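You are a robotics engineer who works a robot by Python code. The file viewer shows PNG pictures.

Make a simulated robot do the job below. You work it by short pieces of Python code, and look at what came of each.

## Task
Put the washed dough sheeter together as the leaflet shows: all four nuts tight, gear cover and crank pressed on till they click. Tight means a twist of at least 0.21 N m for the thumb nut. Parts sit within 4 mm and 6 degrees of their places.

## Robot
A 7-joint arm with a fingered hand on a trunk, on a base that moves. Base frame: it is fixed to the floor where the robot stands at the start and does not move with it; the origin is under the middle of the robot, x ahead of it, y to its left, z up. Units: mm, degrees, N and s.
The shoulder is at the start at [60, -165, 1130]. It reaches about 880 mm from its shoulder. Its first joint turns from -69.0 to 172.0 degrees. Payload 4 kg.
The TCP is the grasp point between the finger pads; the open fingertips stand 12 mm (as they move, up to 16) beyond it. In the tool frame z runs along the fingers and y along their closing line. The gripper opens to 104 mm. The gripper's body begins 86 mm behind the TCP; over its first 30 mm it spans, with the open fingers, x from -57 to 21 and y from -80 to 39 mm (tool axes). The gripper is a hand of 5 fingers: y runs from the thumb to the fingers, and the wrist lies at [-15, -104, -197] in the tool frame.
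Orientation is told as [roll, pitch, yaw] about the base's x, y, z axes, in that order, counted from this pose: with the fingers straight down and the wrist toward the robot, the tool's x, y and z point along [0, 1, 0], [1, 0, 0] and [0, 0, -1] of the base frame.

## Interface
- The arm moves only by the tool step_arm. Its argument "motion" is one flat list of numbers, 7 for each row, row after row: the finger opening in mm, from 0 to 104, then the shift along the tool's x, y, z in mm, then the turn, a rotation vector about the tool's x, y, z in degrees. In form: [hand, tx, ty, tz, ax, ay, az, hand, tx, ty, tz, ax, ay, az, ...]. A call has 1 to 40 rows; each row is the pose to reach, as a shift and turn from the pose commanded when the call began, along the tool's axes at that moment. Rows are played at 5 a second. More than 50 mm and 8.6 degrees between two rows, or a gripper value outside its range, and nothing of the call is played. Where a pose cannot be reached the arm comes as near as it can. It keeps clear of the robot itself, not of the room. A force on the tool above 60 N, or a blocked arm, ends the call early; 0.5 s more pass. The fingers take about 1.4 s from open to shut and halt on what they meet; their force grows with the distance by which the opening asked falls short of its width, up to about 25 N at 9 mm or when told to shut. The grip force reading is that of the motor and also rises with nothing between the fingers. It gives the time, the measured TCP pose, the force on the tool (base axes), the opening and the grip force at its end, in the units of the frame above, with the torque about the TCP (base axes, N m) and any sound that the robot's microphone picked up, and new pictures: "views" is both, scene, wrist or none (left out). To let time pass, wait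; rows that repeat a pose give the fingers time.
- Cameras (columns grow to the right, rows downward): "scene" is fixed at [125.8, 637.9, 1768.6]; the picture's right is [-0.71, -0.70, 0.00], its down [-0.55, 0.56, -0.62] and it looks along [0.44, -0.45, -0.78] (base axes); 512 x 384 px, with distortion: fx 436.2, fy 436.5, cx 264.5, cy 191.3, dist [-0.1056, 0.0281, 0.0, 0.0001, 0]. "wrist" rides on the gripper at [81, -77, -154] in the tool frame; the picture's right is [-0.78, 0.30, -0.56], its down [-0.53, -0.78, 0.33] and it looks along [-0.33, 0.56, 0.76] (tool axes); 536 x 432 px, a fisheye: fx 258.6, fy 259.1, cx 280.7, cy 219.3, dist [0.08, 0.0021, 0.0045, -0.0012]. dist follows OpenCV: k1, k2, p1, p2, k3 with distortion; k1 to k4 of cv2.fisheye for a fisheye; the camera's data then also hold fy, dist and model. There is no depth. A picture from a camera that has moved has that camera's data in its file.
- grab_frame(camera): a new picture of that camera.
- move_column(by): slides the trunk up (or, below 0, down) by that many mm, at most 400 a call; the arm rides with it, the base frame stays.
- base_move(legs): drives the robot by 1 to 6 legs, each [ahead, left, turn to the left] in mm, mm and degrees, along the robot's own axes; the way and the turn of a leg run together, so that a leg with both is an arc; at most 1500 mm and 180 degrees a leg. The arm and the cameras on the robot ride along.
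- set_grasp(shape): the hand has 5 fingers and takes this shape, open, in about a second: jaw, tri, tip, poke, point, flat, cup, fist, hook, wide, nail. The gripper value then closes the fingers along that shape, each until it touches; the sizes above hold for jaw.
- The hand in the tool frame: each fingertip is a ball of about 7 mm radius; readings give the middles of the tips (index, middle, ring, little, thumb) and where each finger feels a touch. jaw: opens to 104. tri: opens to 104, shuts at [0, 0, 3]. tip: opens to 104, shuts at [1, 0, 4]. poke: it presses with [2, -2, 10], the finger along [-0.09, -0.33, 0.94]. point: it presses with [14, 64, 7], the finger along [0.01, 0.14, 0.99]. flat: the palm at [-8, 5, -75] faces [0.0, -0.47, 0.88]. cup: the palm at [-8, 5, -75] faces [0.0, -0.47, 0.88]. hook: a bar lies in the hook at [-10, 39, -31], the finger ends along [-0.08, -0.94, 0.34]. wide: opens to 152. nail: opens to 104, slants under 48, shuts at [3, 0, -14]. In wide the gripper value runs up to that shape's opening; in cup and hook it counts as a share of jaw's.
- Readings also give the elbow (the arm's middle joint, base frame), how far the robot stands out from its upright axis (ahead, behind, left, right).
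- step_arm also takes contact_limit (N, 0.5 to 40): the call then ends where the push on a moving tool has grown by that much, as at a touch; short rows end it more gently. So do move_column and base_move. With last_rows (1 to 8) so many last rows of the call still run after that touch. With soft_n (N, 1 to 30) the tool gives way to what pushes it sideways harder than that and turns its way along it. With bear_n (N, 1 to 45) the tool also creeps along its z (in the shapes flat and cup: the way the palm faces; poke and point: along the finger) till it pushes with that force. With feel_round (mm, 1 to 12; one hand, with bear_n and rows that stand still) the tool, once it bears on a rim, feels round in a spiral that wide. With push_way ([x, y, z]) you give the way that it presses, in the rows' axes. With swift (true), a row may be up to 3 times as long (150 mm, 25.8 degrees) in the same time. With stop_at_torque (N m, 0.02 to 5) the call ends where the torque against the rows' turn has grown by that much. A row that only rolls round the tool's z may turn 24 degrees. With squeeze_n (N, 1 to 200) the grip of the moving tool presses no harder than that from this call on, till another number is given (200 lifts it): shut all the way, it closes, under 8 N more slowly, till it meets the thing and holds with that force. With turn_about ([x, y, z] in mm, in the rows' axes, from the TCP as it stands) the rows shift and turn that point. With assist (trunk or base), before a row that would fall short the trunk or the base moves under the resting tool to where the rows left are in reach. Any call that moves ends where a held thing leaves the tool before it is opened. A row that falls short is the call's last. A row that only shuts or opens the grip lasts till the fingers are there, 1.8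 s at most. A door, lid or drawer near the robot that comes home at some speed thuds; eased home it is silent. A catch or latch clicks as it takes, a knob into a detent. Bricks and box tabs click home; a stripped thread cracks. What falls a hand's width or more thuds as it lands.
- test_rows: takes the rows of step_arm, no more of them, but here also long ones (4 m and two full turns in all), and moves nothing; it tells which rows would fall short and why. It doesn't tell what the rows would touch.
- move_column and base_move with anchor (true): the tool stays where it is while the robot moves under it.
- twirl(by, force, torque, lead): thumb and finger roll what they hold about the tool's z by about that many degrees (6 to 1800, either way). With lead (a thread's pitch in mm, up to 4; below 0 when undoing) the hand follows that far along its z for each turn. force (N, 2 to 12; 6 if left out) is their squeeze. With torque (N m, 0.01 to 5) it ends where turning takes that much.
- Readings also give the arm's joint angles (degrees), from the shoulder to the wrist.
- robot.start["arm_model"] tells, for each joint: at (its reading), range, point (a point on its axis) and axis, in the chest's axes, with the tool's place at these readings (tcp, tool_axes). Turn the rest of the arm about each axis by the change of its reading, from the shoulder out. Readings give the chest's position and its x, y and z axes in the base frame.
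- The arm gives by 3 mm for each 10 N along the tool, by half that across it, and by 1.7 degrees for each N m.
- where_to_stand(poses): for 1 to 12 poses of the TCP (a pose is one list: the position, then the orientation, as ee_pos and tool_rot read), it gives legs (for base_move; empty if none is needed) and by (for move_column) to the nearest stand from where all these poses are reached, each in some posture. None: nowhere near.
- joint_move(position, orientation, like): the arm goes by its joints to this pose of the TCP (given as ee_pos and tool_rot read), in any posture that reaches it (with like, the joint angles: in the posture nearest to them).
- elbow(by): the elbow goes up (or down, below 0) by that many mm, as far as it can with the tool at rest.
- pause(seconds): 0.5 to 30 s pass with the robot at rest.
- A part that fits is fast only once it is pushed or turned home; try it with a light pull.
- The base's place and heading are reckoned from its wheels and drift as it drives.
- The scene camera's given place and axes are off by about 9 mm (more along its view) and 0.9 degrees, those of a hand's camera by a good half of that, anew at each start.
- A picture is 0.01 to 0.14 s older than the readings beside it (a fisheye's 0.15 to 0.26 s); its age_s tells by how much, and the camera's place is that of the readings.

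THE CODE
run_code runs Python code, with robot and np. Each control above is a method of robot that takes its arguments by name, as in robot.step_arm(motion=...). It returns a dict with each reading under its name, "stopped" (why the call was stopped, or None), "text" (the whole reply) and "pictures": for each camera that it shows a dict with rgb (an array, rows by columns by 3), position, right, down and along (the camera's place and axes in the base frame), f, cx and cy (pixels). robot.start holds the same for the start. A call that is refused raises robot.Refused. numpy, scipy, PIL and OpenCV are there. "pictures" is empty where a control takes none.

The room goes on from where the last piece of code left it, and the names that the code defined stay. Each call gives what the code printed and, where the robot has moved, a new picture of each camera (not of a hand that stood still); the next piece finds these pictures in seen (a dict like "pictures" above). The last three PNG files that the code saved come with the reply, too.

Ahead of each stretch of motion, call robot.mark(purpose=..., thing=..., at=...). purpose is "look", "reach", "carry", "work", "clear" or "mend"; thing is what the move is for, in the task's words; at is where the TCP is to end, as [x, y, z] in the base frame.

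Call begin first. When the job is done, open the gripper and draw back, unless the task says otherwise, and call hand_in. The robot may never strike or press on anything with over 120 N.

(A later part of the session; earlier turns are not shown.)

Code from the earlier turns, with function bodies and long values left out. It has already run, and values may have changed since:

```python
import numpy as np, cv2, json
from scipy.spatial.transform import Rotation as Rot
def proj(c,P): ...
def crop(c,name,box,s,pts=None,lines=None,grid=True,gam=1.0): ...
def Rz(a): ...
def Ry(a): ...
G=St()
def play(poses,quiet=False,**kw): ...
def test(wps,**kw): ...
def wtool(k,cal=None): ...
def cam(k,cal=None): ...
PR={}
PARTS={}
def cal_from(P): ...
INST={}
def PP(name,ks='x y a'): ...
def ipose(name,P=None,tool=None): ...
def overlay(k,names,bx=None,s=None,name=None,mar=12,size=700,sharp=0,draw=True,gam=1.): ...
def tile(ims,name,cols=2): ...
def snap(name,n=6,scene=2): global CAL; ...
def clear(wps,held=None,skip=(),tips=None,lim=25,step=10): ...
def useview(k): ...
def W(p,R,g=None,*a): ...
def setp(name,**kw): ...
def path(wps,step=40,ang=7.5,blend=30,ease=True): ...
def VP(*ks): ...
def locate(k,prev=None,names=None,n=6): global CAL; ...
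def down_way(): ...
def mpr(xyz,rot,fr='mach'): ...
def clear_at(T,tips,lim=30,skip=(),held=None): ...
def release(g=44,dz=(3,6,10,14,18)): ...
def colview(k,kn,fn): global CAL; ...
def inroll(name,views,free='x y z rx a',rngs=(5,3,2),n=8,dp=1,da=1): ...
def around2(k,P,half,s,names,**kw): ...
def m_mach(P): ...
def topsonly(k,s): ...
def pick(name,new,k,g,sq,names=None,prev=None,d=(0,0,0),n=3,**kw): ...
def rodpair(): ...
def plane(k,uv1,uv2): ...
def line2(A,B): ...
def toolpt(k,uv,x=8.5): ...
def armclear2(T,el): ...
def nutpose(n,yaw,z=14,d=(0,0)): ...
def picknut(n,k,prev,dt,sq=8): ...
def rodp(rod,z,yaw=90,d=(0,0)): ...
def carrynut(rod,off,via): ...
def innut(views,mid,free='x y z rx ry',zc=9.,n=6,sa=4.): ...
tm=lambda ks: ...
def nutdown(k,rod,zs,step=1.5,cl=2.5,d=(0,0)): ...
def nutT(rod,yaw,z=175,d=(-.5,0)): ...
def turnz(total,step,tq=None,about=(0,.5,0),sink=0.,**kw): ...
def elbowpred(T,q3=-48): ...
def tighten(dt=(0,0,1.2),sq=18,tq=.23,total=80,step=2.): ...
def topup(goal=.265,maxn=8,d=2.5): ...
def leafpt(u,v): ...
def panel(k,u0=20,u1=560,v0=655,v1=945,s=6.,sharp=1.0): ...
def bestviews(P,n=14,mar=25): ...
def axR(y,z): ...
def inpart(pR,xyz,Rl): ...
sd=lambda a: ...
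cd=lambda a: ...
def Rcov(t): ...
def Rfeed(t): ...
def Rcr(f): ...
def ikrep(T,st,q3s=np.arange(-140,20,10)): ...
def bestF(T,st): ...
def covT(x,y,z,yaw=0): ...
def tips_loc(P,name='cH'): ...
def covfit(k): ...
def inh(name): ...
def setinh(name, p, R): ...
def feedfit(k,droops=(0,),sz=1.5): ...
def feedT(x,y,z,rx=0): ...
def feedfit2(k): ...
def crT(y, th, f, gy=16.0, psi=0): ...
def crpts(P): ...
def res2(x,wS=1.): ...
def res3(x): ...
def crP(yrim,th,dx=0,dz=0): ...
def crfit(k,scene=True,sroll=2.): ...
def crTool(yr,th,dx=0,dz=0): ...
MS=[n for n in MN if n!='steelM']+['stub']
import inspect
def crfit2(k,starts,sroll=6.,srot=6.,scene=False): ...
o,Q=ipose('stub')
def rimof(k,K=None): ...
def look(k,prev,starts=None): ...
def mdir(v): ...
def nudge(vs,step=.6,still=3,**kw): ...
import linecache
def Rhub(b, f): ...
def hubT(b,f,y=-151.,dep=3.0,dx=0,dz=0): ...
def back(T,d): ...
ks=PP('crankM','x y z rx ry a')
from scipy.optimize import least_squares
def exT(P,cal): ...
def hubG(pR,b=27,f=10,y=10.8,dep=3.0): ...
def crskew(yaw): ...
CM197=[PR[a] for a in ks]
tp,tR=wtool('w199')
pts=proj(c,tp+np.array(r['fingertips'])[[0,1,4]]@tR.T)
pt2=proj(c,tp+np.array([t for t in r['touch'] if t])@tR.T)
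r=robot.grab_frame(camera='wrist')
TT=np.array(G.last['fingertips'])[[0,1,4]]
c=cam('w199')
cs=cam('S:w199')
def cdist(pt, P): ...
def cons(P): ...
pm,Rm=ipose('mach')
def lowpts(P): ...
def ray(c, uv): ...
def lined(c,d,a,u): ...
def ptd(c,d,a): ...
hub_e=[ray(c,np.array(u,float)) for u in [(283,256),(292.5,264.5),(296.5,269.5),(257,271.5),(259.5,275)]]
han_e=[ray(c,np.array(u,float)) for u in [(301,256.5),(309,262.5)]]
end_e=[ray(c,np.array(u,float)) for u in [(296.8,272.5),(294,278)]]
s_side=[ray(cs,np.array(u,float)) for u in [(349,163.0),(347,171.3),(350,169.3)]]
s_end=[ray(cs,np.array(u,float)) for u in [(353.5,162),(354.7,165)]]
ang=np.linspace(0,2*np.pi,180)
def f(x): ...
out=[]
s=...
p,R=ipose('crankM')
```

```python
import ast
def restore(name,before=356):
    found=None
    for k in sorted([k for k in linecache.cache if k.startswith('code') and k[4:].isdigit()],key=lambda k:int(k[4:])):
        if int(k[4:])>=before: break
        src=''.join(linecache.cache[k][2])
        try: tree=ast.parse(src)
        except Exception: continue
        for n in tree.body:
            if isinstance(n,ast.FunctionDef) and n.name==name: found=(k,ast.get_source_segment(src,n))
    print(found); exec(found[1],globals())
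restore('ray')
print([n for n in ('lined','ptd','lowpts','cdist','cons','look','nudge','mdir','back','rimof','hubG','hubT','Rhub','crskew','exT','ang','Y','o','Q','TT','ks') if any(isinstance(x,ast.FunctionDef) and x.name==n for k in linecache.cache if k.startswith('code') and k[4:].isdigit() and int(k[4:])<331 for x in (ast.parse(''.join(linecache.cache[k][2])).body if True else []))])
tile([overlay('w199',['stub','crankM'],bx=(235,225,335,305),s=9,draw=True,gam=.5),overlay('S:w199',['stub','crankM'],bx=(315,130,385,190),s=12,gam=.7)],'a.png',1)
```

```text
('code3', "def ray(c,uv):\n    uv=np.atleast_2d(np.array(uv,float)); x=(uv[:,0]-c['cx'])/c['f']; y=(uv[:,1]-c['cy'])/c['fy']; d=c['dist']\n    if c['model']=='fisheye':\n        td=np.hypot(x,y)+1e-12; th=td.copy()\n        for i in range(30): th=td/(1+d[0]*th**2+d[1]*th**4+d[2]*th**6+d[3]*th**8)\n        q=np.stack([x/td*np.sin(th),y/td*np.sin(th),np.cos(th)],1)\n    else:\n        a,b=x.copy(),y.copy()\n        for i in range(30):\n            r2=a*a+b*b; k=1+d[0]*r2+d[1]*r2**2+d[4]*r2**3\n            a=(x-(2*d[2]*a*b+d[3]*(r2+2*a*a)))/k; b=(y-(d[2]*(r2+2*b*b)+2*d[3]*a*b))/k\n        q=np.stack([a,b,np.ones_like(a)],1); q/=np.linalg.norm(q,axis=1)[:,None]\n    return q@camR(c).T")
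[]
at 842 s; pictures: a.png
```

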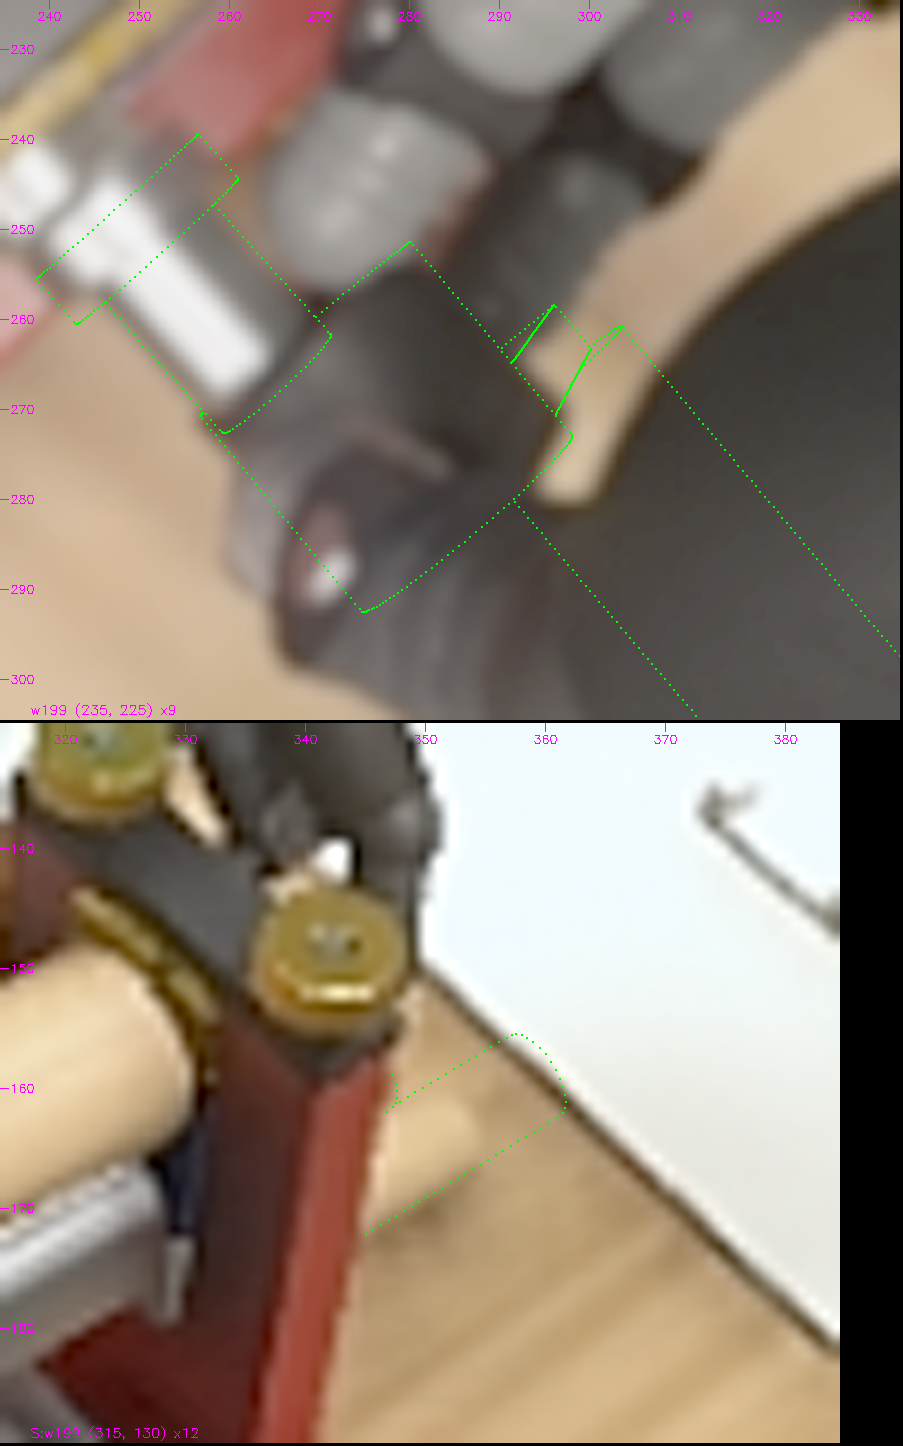

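```python
for n in ('mach','wmat','gmat','leaf'): print(n,[round(PR[a],1) for a in PP(n,'x y z rx ry a')])
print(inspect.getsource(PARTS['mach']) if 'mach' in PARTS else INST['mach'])
print([ (n,[round(PR[a],1) for a in PP(n,'x y z rx ry a')]) for n in INST if INST[n][0]=='crank'])
for r_,_,_ in G.log:
    if 775<r_['time_s']<826: print(r_['time_s'],r_['shape'],r_['finger_gap'],r_['grip_force'],[r_['fingertips'][i] for i in (0,1,4)],r_.get('touch'))
```

```text
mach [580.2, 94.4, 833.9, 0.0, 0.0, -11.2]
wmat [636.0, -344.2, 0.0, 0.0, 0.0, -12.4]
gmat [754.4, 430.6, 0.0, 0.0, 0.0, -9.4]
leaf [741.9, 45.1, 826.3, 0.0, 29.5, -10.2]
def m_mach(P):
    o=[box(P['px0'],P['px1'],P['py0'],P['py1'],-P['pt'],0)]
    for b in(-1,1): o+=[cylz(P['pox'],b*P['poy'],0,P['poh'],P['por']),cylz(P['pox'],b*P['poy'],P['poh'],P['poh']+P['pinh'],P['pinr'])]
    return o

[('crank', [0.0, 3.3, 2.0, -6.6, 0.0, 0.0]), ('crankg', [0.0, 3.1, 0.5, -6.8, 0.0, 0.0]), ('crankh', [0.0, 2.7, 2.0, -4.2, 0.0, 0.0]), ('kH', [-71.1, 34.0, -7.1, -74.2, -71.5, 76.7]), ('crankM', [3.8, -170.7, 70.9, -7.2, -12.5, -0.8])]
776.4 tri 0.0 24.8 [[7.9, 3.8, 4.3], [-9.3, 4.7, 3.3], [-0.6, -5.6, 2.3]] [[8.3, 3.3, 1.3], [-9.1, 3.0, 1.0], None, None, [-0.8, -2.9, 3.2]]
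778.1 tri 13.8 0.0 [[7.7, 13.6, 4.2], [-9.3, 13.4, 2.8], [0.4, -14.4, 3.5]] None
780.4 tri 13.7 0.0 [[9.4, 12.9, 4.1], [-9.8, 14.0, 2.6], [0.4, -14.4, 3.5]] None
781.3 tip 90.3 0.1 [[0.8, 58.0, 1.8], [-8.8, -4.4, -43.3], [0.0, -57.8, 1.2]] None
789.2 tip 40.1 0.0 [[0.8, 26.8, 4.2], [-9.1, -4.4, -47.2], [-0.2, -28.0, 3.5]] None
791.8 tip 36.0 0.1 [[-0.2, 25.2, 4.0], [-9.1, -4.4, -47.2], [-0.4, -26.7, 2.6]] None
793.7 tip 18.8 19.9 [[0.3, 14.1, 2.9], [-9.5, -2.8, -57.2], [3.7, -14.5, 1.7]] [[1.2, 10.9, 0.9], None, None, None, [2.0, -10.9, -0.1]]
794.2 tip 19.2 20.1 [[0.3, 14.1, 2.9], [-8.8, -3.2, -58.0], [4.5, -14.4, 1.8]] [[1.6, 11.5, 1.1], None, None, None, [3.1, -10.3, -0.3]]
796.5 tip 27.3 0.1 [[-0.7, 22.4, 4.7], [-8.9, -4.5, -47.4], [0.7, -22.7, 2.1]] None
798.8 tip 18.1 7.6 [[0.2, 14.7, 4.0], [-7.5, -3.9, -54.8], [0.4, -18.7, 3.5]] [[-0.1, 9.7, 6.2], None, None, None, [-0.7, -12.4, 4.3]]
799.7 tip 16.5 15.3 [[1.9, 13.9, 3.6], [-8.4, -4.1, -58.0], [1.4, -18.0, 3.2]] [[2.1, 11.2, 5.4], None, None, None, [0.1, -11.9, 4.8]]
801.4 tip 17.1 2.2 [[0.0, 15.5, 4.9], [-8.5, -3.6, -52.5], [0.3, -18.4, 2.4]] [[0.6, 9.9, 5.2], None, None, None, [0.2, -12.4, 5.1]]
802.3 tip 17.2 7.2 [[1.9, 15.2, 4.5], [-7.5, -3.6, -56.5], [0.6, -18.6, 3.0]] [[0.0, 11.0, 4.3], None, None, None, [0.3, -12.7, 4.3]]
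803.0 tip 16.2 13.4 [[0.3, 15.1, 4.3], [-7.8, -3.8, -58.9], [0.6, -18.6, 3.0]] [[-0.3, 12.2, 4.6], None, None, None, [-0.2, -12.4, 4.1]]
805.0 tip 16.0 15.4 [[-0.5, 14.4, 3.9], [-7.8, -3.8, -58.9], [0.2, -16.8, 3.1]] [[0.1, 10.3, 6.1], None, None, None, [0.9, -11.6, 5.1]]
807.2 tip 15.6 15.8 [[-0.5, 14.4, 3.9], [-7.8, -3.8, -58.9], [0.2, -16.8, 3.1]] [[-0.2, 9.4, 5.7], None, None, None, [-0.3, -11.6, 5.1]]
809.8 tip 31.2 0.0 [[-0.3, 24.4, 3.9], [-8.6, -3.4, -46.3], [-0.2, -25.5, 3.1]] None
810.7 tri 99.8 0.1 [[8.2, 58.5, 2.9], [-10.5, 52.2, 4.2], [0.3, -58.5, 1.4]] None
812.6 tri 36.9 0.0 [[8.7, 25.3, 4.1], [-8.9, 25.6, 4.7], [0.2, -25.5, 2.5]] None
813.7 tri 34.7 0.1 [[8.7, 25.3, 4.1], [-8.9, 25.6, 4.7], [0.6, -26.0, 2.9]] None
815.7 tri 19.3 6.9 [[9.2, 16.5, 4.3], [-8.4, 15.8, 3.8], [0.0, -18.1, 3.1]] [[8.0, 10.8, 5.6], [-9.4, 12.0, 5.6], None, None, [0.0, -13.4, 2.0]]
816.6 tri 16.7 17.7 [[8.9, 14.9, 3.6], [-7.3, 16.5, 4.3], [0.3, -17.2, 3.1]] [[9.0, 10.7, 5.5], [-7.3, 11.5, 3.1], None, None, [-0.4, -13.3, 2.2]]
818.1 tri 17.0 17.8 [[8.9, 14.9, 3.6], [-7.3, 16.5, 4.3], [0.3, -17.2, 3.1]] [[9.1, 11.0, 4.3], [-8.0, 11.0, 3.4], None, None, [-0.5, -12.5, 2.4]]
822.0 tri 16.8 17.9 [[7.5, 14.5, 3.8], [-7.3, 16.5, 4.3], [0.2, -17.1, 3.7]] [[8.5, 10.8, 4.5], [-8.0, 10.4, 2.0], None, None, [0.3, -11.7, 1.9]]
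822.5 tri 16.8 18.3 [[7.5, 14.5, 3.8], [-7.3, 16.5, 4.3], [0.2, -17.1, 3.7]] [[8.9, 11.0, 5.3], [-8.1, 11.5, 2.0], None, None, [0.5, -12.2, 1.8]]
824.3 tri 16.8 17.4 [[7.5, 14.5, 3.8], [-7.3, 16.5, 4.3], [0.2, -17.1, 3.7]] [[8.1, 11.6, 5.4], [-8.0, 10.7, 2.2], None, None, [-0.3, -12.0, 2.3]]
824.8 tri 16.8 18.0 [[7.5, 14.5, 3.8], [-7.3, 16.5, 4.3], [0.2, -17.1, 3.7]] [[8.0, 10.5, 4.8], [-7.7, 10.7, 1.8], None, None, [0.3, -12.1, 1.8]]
at 842 s; pictures: none, as the robot has not moved
```

```python
print({k:round(v,2) for k,v in PR.items() if k in('pt','zt','tz','mz','wz','gz','table') or k.startswith('wmat') or k.startswith('Wm')})
fr=[robot.grab_frame(camera='scene') for i in range(12)]
S2=np.mean([ (x['pictures']['scene']['rgb'] if 'pictures' in x else x['rgb']).astype(float) for x in fr],0).astype(np.uint8)
ims=[crop(G.views[k]['S'],None,(338,150,366,182),22,gam=1.3) for k in ('w196','w197')]+[crop(S2,None,(338,150,366,182),22,gam=1.3),crop(G.views['w191']['S'],None,(338,150,366,182),22,gam=1.3)]
tile(ims,'a.png',2)
```

```text
{'pt': 10.24, 'wmat.x': 635.97, 'wmat.y': -344.21, 'wmat.z': 0.0, 'wmat.rx': 0.0, 'wmat.ry': 0.0, 'wmat.a': -12.36}
at 842 s; pictures: a.png
```

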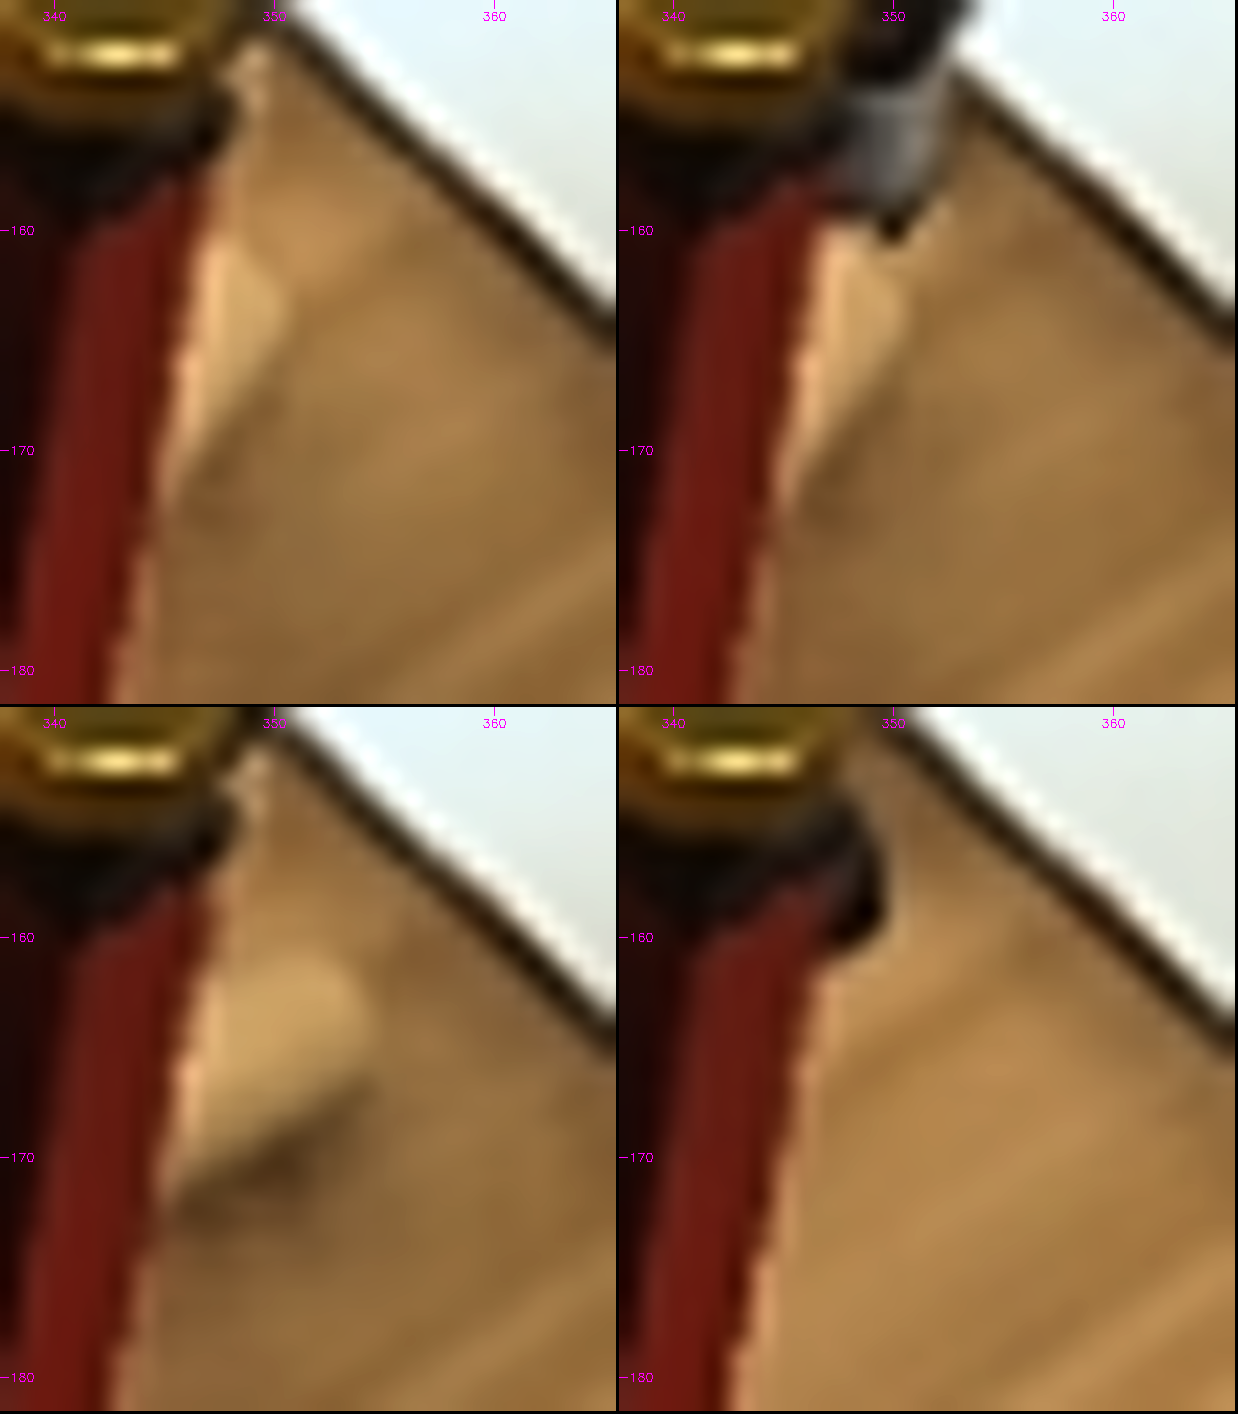

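```python
TZ=PR['pt']
def lowpts(P):
    p,R=ipose('crankM',P)
    return np.array([((p+R@[0,y,-P['KL']]-pm)@Rm)[2]-P['Kgr']+TZ for y in(-6,-60)])
# scene offset from the earlier, well-fitted pose
PR.update(zip(ks,CM197)); p,R=ipose('crankM'); u=R[:,1]; h=p+R@[0,0,-PR['KL']]
cs0=cam('S:w197'); print(lowpts(PR))
sd0=[lined(cs0,ray(cs0,x)[0],h,u) for x in [(346.3,170.3),(348.5,167.3),(350.2,164.7)]]; print('side',np.round(sd0,1),'end',[round(ptd(cs0,ray(cs0,x)[0],h-55*u),1) for x in [(350.4,163.5),(349.3,161.5)]])
rr_=lambda cc,L:[ray(cc,x)[0] for x in L]
hub_e=rr_(c,[(283,256),(292.5,264.5),(296.5,269.5),(257,271.5),(259.5,275)]); han_e=rr_(c,[(301,256.5),(309,262.5)]); end_e=rr_(c,[(296.8,272.5),(294,278)])
s_lo=rr_(cs,[(346.3,170.7),(349.5,169.0),(352.7,167.2)]); s_hi=rr_(cs,[(348.5,161.9)]); s_end=rr_(cs,[(353,161.3),(354.5,164)])
def f(x):
    P=dict(PR); P.update(zip(ks,x)); p,R=ipose('crankM',P); u=R[:,1]; h=p+R@[0,0,-P['KL']]
    tp,tR=wtool('w199'); t=(tp+TT@tR.T-p)@R
    circ=p+np.c_[np.cos(ang),0*ang,np.sin(ang)]*P['Khr']@R.T; lp=lowpts(P)
    rr=[(cdist(x_,P)-4.6)/.8 for x_ in t]+[lp.min()/1.,(lp[0]-lp[1])/3]
    rr+=[(lined(c,d,p,u)-P['Khr'])/.5 for d in hub_e]+[(lined(c,d,h,u)-P['Kgr'])/1.5 for d in han_e]
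    rr+=[np.linalg.norm(np.cross(d,circ-c['position']),axis=1).min()/.5 for d in end_e]
    rr+=[(lined(cs,d,h,u)-np.mean(sd0))/1.5 for d in s_lo]+[(ptd(cs,d,h-55*u)-P['Kgr'])/2.5 for d in s_end]
    return np.array(rr)
out=[]
for x0 in ([5,-170,70,0,0,12],[5,-170,70,0,8,12],[5,-170,70,0,-10,5]):
    s=least_squares(f,x0); out.append((s.cost,s.x)); print(round(s.cost,1),s.x.round(1),s.fun.round(1))
PR.update(zip(ks,map(float,min(out,key=lambda a:a[0])[1]))); print(lowpts(PR).round(1))
p,R=ipose('crankM'); print('rim',(p+R@[0,PR['Khl'],0]-o)@Q,'axis',R[:,1]@Q,'arm',R[:,2]@Q)
print('tips in crank',((tp+TT@tR.T-p)@R).round(1),'hub centre in tool',((p+R@[0,10.3,0]-tp)@tR).round(1), 'axis in tool',R[:,1]@tR)
tile([overlay('w199',['stub','crankM'],bx=(235,225,335,305),s=9,draw=True,gam=.5),overlay('S:w199',['stub','crankM'],bx=(315,130,385,190),s=12,gam=.7)],'a.png',1)
```

```text
[5.5  0.25]
side [12.2 12.7 12.7] end [np.float64(12.8), np.float64(10.7)]
3.8 [   4.9 -169.8   70.2    1.6  -13.5    1.7] [-0.7 -0.9 -0.2 -0.4  0.5 -0.8  0.6 -0.4 -1.2 -0.1 -1.1  0.   0.6  0.3 -0.6 -0.3 -0.1 -1.1 -0.2]
140.4 [   2.6 -168.6   69.5    2.7   -8.    -9.9] [ 0.2 -0.9  0.3 -3.5  0.8 -2.9  2.5  3.6  2.3  2.   5.5  8.   1.6  0.4 -7.4 -6.3 -5.   3.7  0.4]
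3.9 [   4.8 -169.7   70.2    1.6  -13.7    1.4] [-0.7 -0.8 -0.2 -0.4  0.5 -0.8  0.7 -0.2 -1.1 -0.1 -1.2 -0.   0.6  0.4 -0.6 -0.3 -0.1 -1.1 -0.2]
[ 1.1 -0.4]
rim [  3.72 -13.   -10.15] axis [-0.04  1.    0.03] arm [-0.23 -0.03  0.97]
tips in crank [[10.5 25.9  1.6]
 [14.4 10.  -6.4]
 [-3.8 10.4 15.9]] hub centre in tool [-4.4 -0.5 10.1] axis in tool [0.93 0.34 0.11]
at 842 s; pictures: a.png
```

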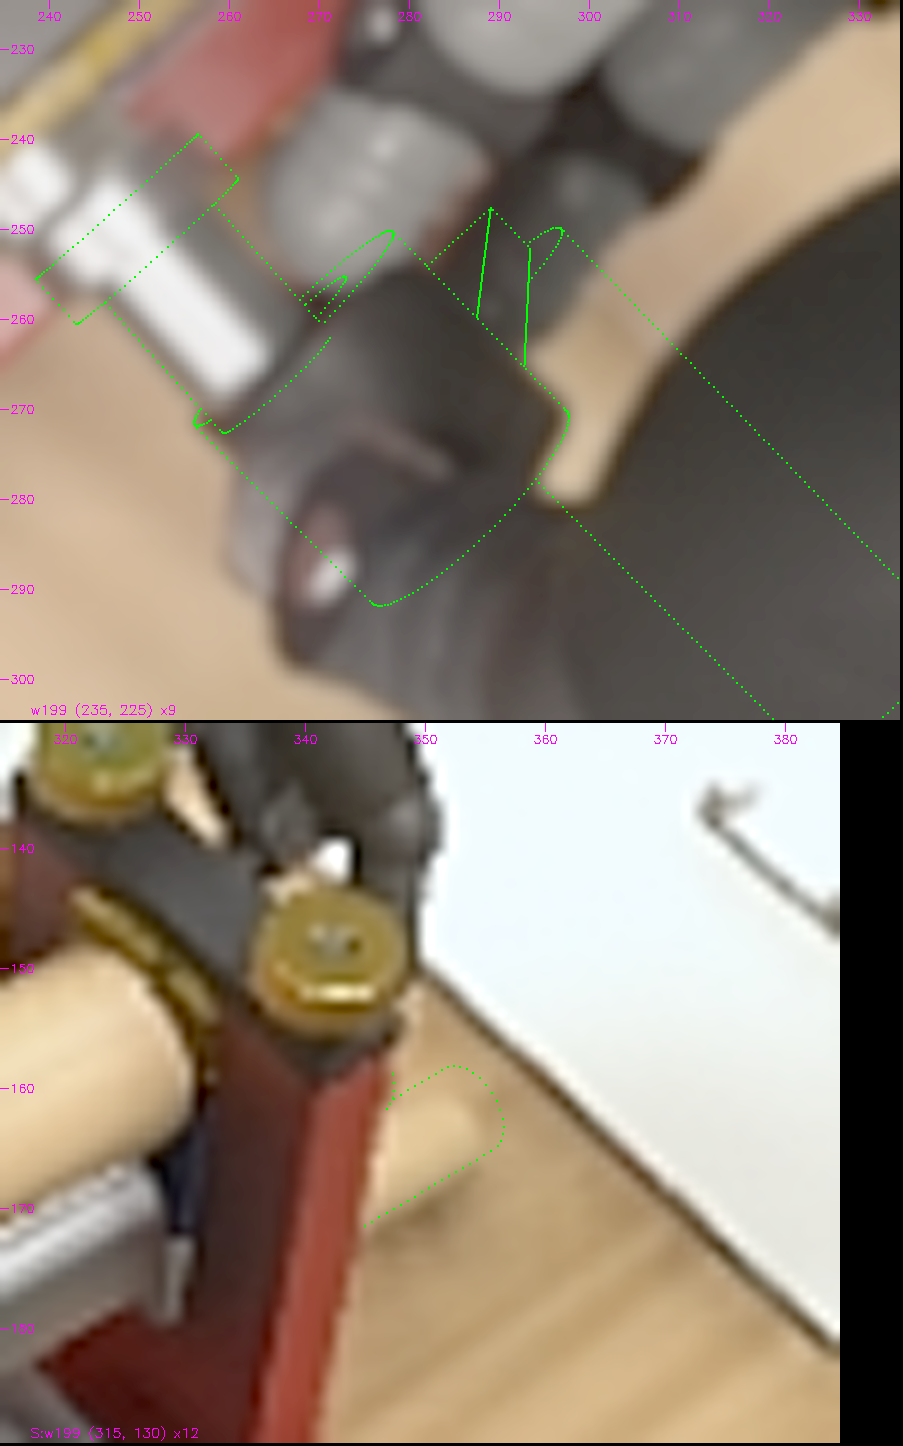

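```python
useview('w199')
def stand(lean,xh,y,dz=0,yaw=0):
    # crank standing on its handle, handle axis at machine x=xh, hub's outer face at y
    R=Rz(yaw)@Ry(lean); p=np.array([xh,y,-TZ+PR['Kgr']+dz])+R@[0,0,PR['KL']]
    return pm+Rm@p,Rm@R
pc,Rc=ipose('crankM'); tp,tR=wtool('w199')
hcen=(pc+Rc@[0,0,-PR['KL']]-pm)@Rm; print(hcen)
REL=((tp-pc)@Rc,Rc.T@tR)
def rigid(dl,dy,dz):
    # roll the crank by dl about its handle, shift dy, dz (machine axes)
    Rr=Rm@Ry(dl)@Rm.T; h=pm+Rm@hcen; sh=Rm@[PR['Kgr']*np.radians(dl),dy,dz]
    return h+Rr@(pc-h)+sh,Rr@Rc
def tl(pR): return inpart(pR,*REL)
q=W(*tl(rigid(0,0,0))); print(q[0]-G.p)
wps=[W(*tl(rigid(*a))) for a in [(2,-2,.3),(7,-4,.3),(14,-5,.3),(21,-5,.3)]]
clear(wps,lim=15,skip=('crankM',),step=4); test(wps)
C1=rigid(21,-5,.3); T1=tl(C1)
print((C1[0]-pm)@Rm,(T1[0]-pm)@Rm,(Rm.T@T1[1]).round(2))
```

```text
offset [-1.21  0.45 -1.37] [ 0.41 -0.02 -0.33]
[  21.09 -167.38    2.23]
[0. 0. 0.]
clearance {'frR/fing': (13.5, '1/9'), 'whR/fing': (13.7, '1/9'), 'steelM/fing': (5.3, '1/9'), 'steelM/thumb': (4.5, '1/9'), 'blR/fing': (13.7, '1/9')}
every row is in reach
fingertips at the last pose, as now bent (base frame): [[593.0, -59.0, 908.0], [593.0, -75.0, 899.0], [635.0, -113.0, 947.0], [637.0, -126.0, 947.0], [578.0, -73.0, 923.0]]
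[  34.42 -174.77   71.77] [  41.97 -161.4    79.28] [[-0.14  0.57 -0.81]
 [ 0.92  0.38  0.11]
 [ 0.37 -0.73 -0.58]]
at 842 s; pictures: scene, wrist
```

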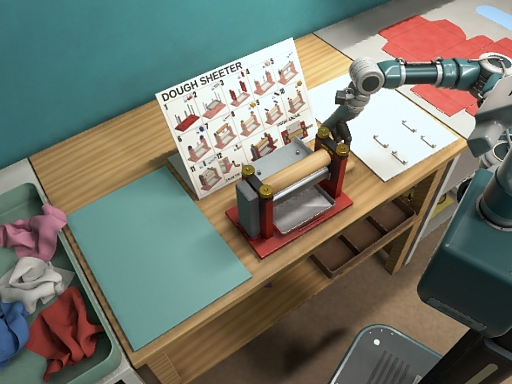

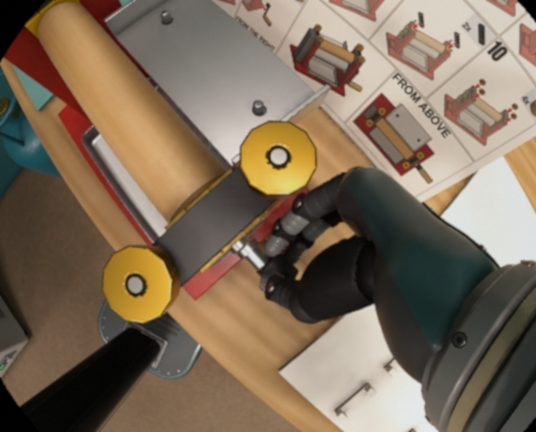

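```python
wps=[W(*tl(rigid(*a))) for a in [(2,-.7,.2),(7,-1.5,.3),(14,-1.5,.3),(21,-1.5,.3)]]
robot.mark(purpose='mend',thing='crank',at=[float(v) for v in wps[-1][0]])
ps=path(wps,step=5,ang=3,blend=0,ease=True); ps+=[ps[-1]]*2; print(len(ps))
r=play(ps); print([r['fingertips'][i] for i in (0,1,4)])
def sn(k,prev,n=2):
    snap(k,8); G.views[k]['inst']=[a for a in G.views[k]['inst'] if a!='steelM']+['stub']; locate(k,prev,MS,n)
def setcr(p,R): setp('crankM',**dict(zip('x y z rx ry a'.split(),[*((p-pm)@Rm),*Rot.from_matrix(Rm.T@R).as_euler('xyz',degrees=True)])))
sn('w200','w199',3)
tp2,tR2=wtool('w200'); R=tR2@REL[1].T; p=tp2-R@REL[0]; setcr(p,R); print([round(PR[a],1) for a in ks],lowpts(PR))
tile([around2('w200',p+R@[0,5,0],55,7,['crankM','stub'],gam=.6),around2('w200',p+R@[0,5,0],55,7,['crankM','stub'],draw=False,gam=.5),overlay('S:w200',['stub','crankM'],bx=(315,130,385,190),s=10,gam=.7)],'a.png',2)
```

```text
11
time_s:844.9 | ee_pos:[588.5, -67.5, 915.3] | tool_rot:[32.2, 47.0, 22.3] | ft_force:[0.7, 0.3, -0.3] | torque:[0.0, -0.01, 0.02] | finger_gap:14.5 | grip_force:10.7 | joint angles:[77.8, 63.2, -77.6, 91.8, 110.0, -89.6, 37.7]   {'mean force': [0.16, 0.27, 0.31], 'touch': [[3.7, 9.4, 2.1], [-6.8, 9.4, 8.2], None, None, [-0.8, -8.9, 4.7]], "joints allow a turn about the tool's z of": [110.0, -100.0]}
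[[7.8, 11.6, 3.0], [-9.0, 13.3, 4.0], [0.1, -14.0, 1.8]]
w200 [-2.66  0.78 -0.82  0.14  0.15  0.09] [5.0, 4.85, 3.08]
[33.6, -171.2, 72.2, 1.9, 7.8, 1.8] [1.77 0.04]
at 845 s; pictures: scene, wrist, a.png
```

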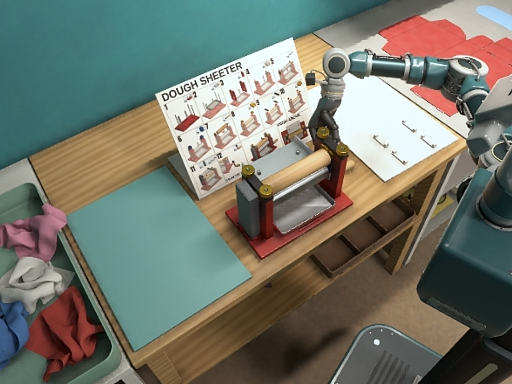

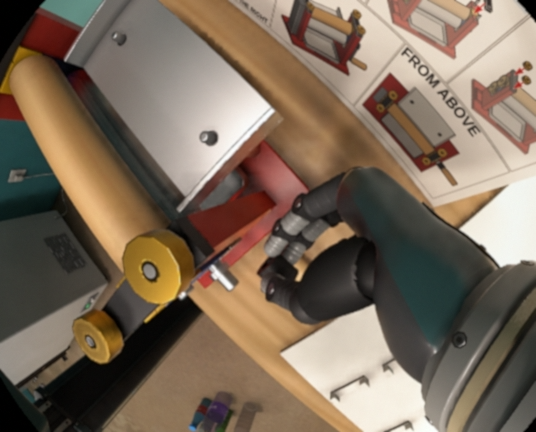

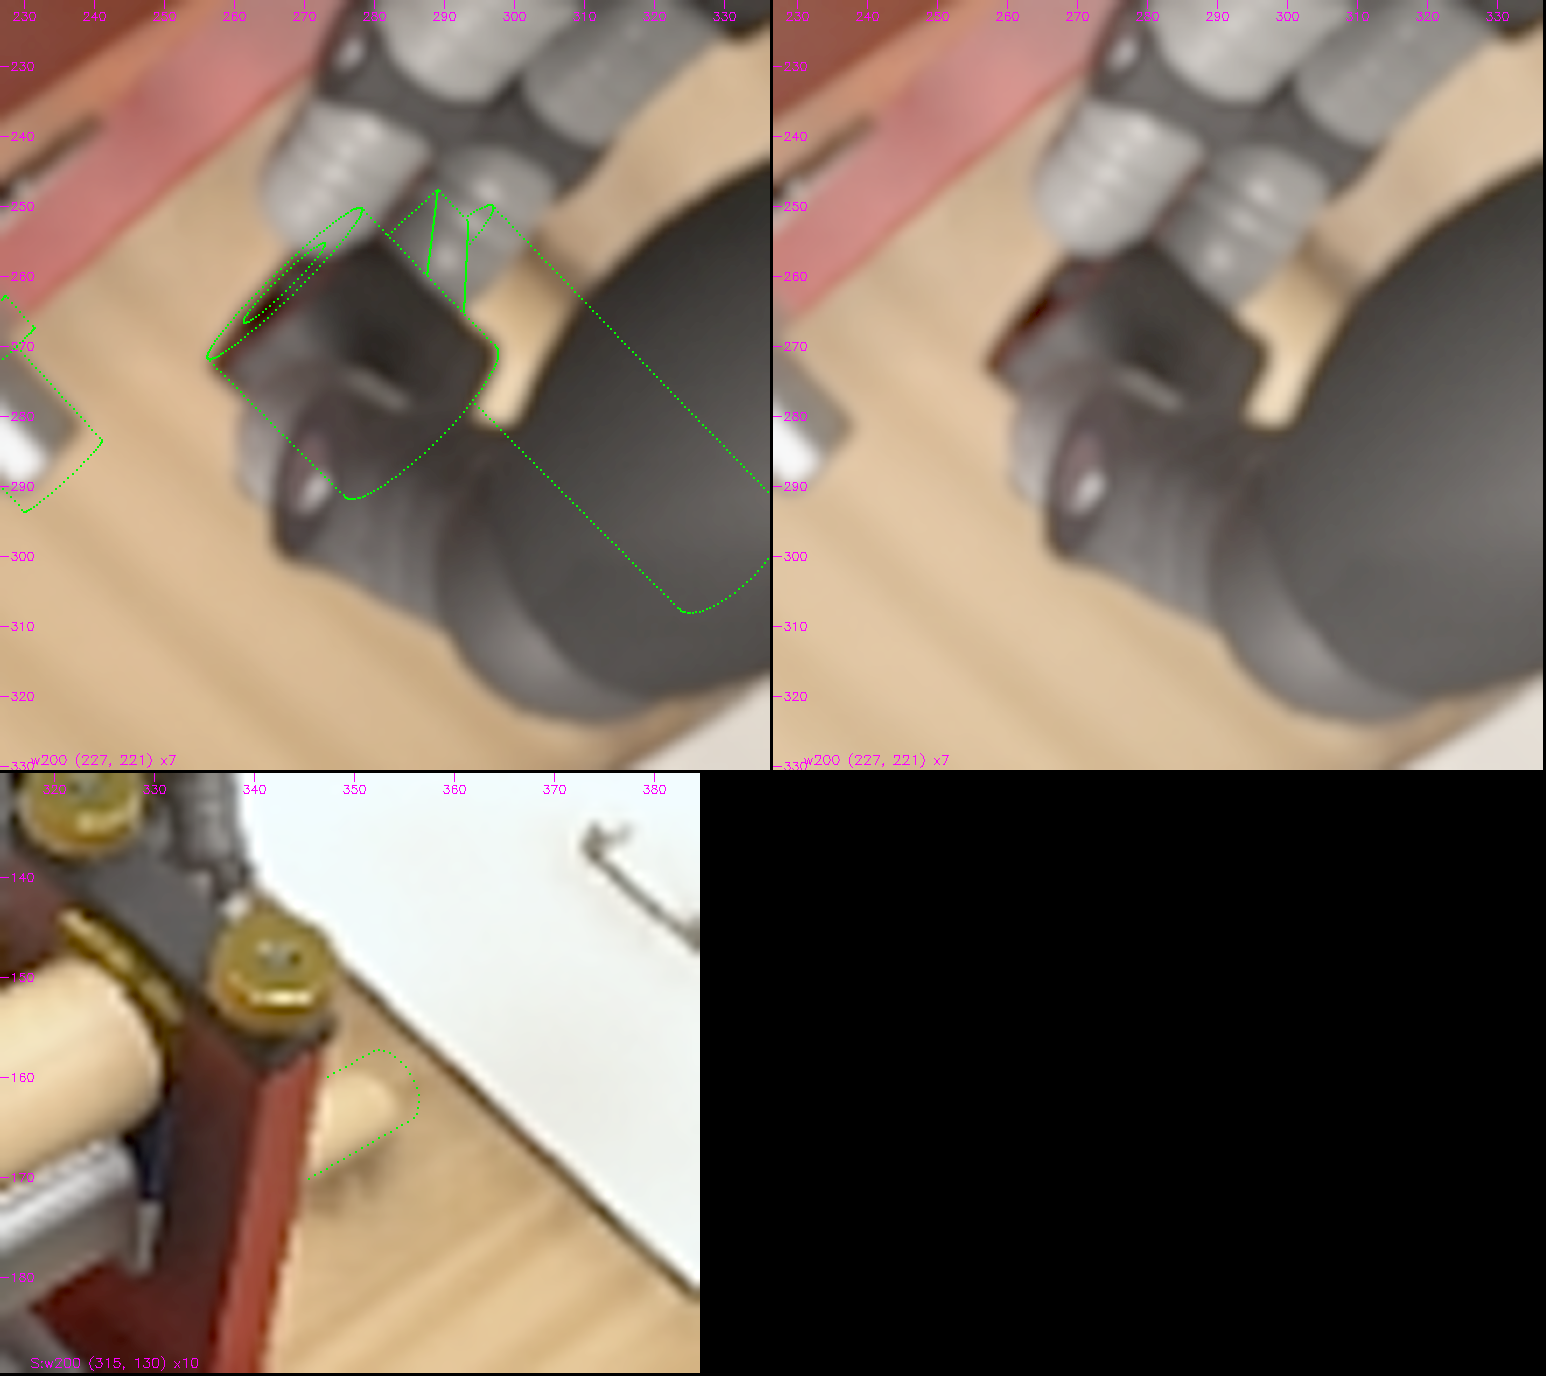

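```python
p1=G.p+G.R@[0,-1.5,0]
robot.mark(purpose='mend',thing='crank',at=[float(v) for v in p1])
r=play([(p1,G.R,27)]*3); print([r['fingertips'][i] for i in (0,1,4)],r.get('heard'))
sn('w201','w200',2)
p,R=ipose('crankM')
tile([around2('w201',p+R@[0,5,0],55,7,['crankM','stub'],gam=.6),around2('w201',p+R@[0,5,0],55,7,['crankM','stub'],draw=False,gam=.5),overlay('S:w201',['stub','crankM'],bx=(315,130,385,190),s=10,gam=.7)],'a.png',2)
```

```text
time_s:846.0 | ee_pos:[587.9, -68.5, 916.0] | tool_rot:[32.3, 47.0, 22.3] | ft_force:[0.6, -0.4, -0.3] | torque:[-0.01, -0.01, 0.01] | finger_gap:23.7 | grip_force:0.0 | joint angles:[77.9, 63.6, -77.5, 92.2, 110.1, -89.6, 37.8]   {'mean force': [0.07, 0.48, -0.39], "joints allow a turn about the tool's z of": [110.0, -100.0]}
[[9.2, 18.5, 4.3], [-9.2, 20.0, 5.3], [0.0, -19.6, 3.1]] None
w201 [-3.03  0.8  -1.09  0.08  0.17  0.13] [4.97, 3.45]
at 846 s; pictures: scene, wrist, a.png
```

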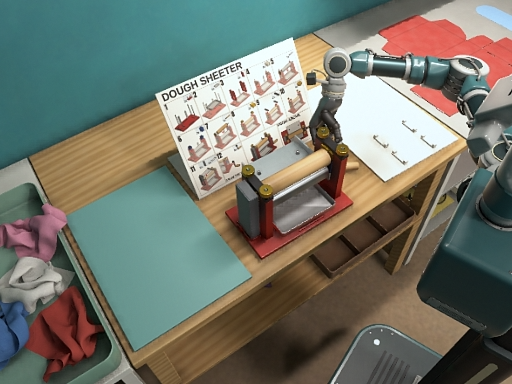

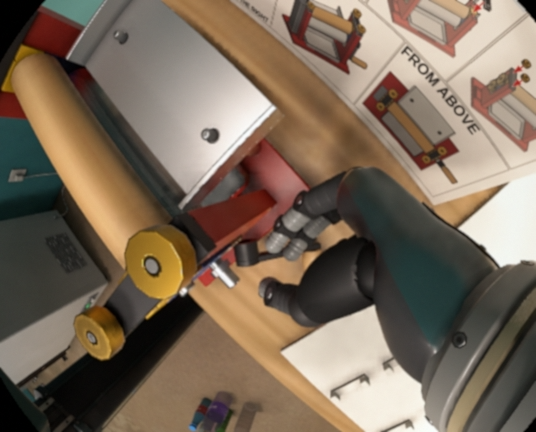

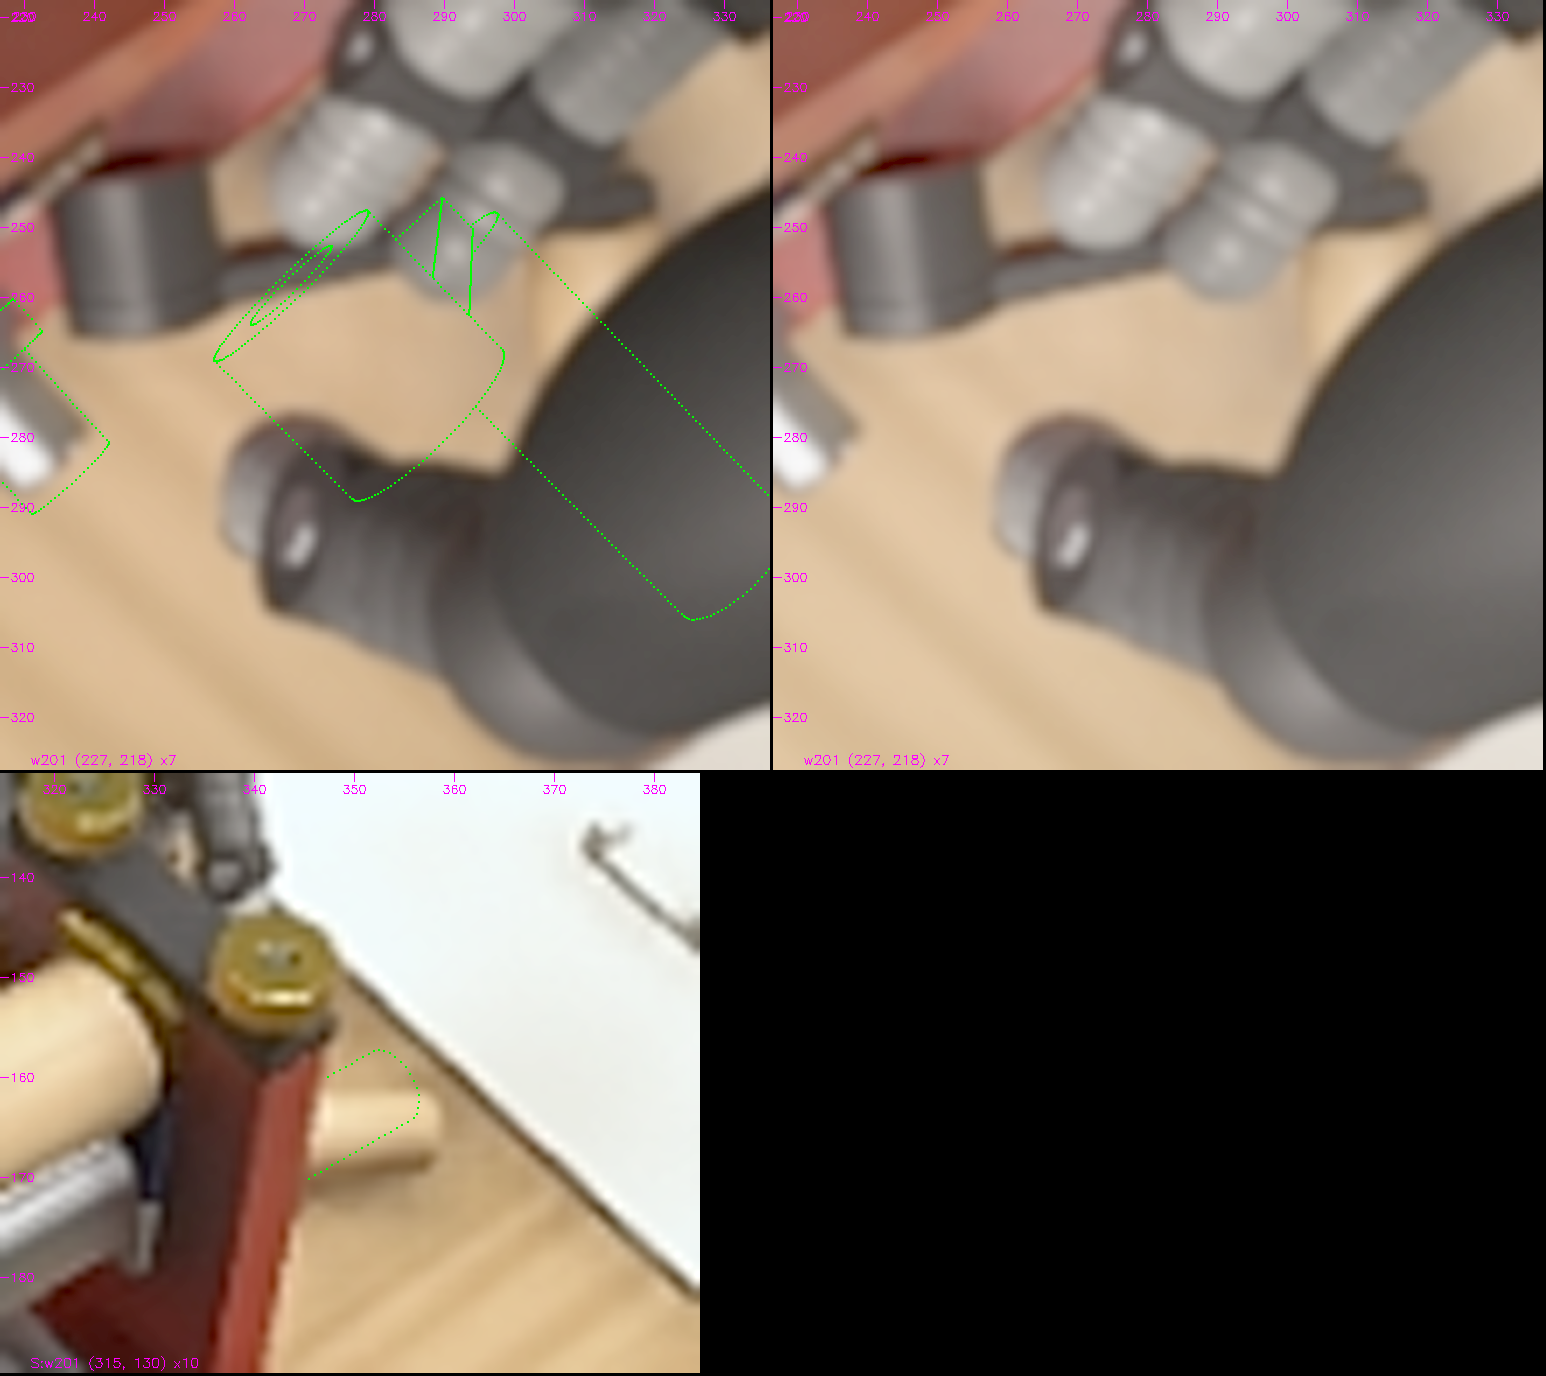

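```python
sn('w202','w201',2)
c=cam('w202'); cs=cam('S:w202')
def onplane(c,uv,z):
    d=ray(c,uv)[0]; t=(pm[2]+z-c['position'][2])/d[2]; return (c['position']+t*d-pm)@Rm
zt=-TZ
print('rim',onplane(c,(244,241),zt+11.8),'outer',onplane(c,(247,264),zt+11.8),'arm end',onplane(c,(320,246.5),zt+11.2),'handle end (scene)',onplane(cs,(355,165),zt+11.2),onplane(cs,(347,165),zt+11.2))
print({k:round(PR[k],1) for k in('px0','px1','py0','py1')})
crop(c,'a.png',(200,200,350,330),8,gam=.6); crop(G.views['w202']['S'],'b.png',(300,130,400,220),10,gam=.8)
```

```text
w202 [-3.04  0.79 -1.16  0.09  0.15  0.13] [4.97, 4.44]
rim [  -4.29 -126.18    1.56] outer [ -20.13 -147.15    1.56] arm end [  54.22 -182.48    0.96] handle end (scene) [  11.08 -227.69    0.96] [  24.14 -208.95    0.96]
{'px0': -84.0, 'px1': 85.2, 'py0': -135.4, 'py1': 160.2}
at 846 s; pictures: a.png, b.png
```

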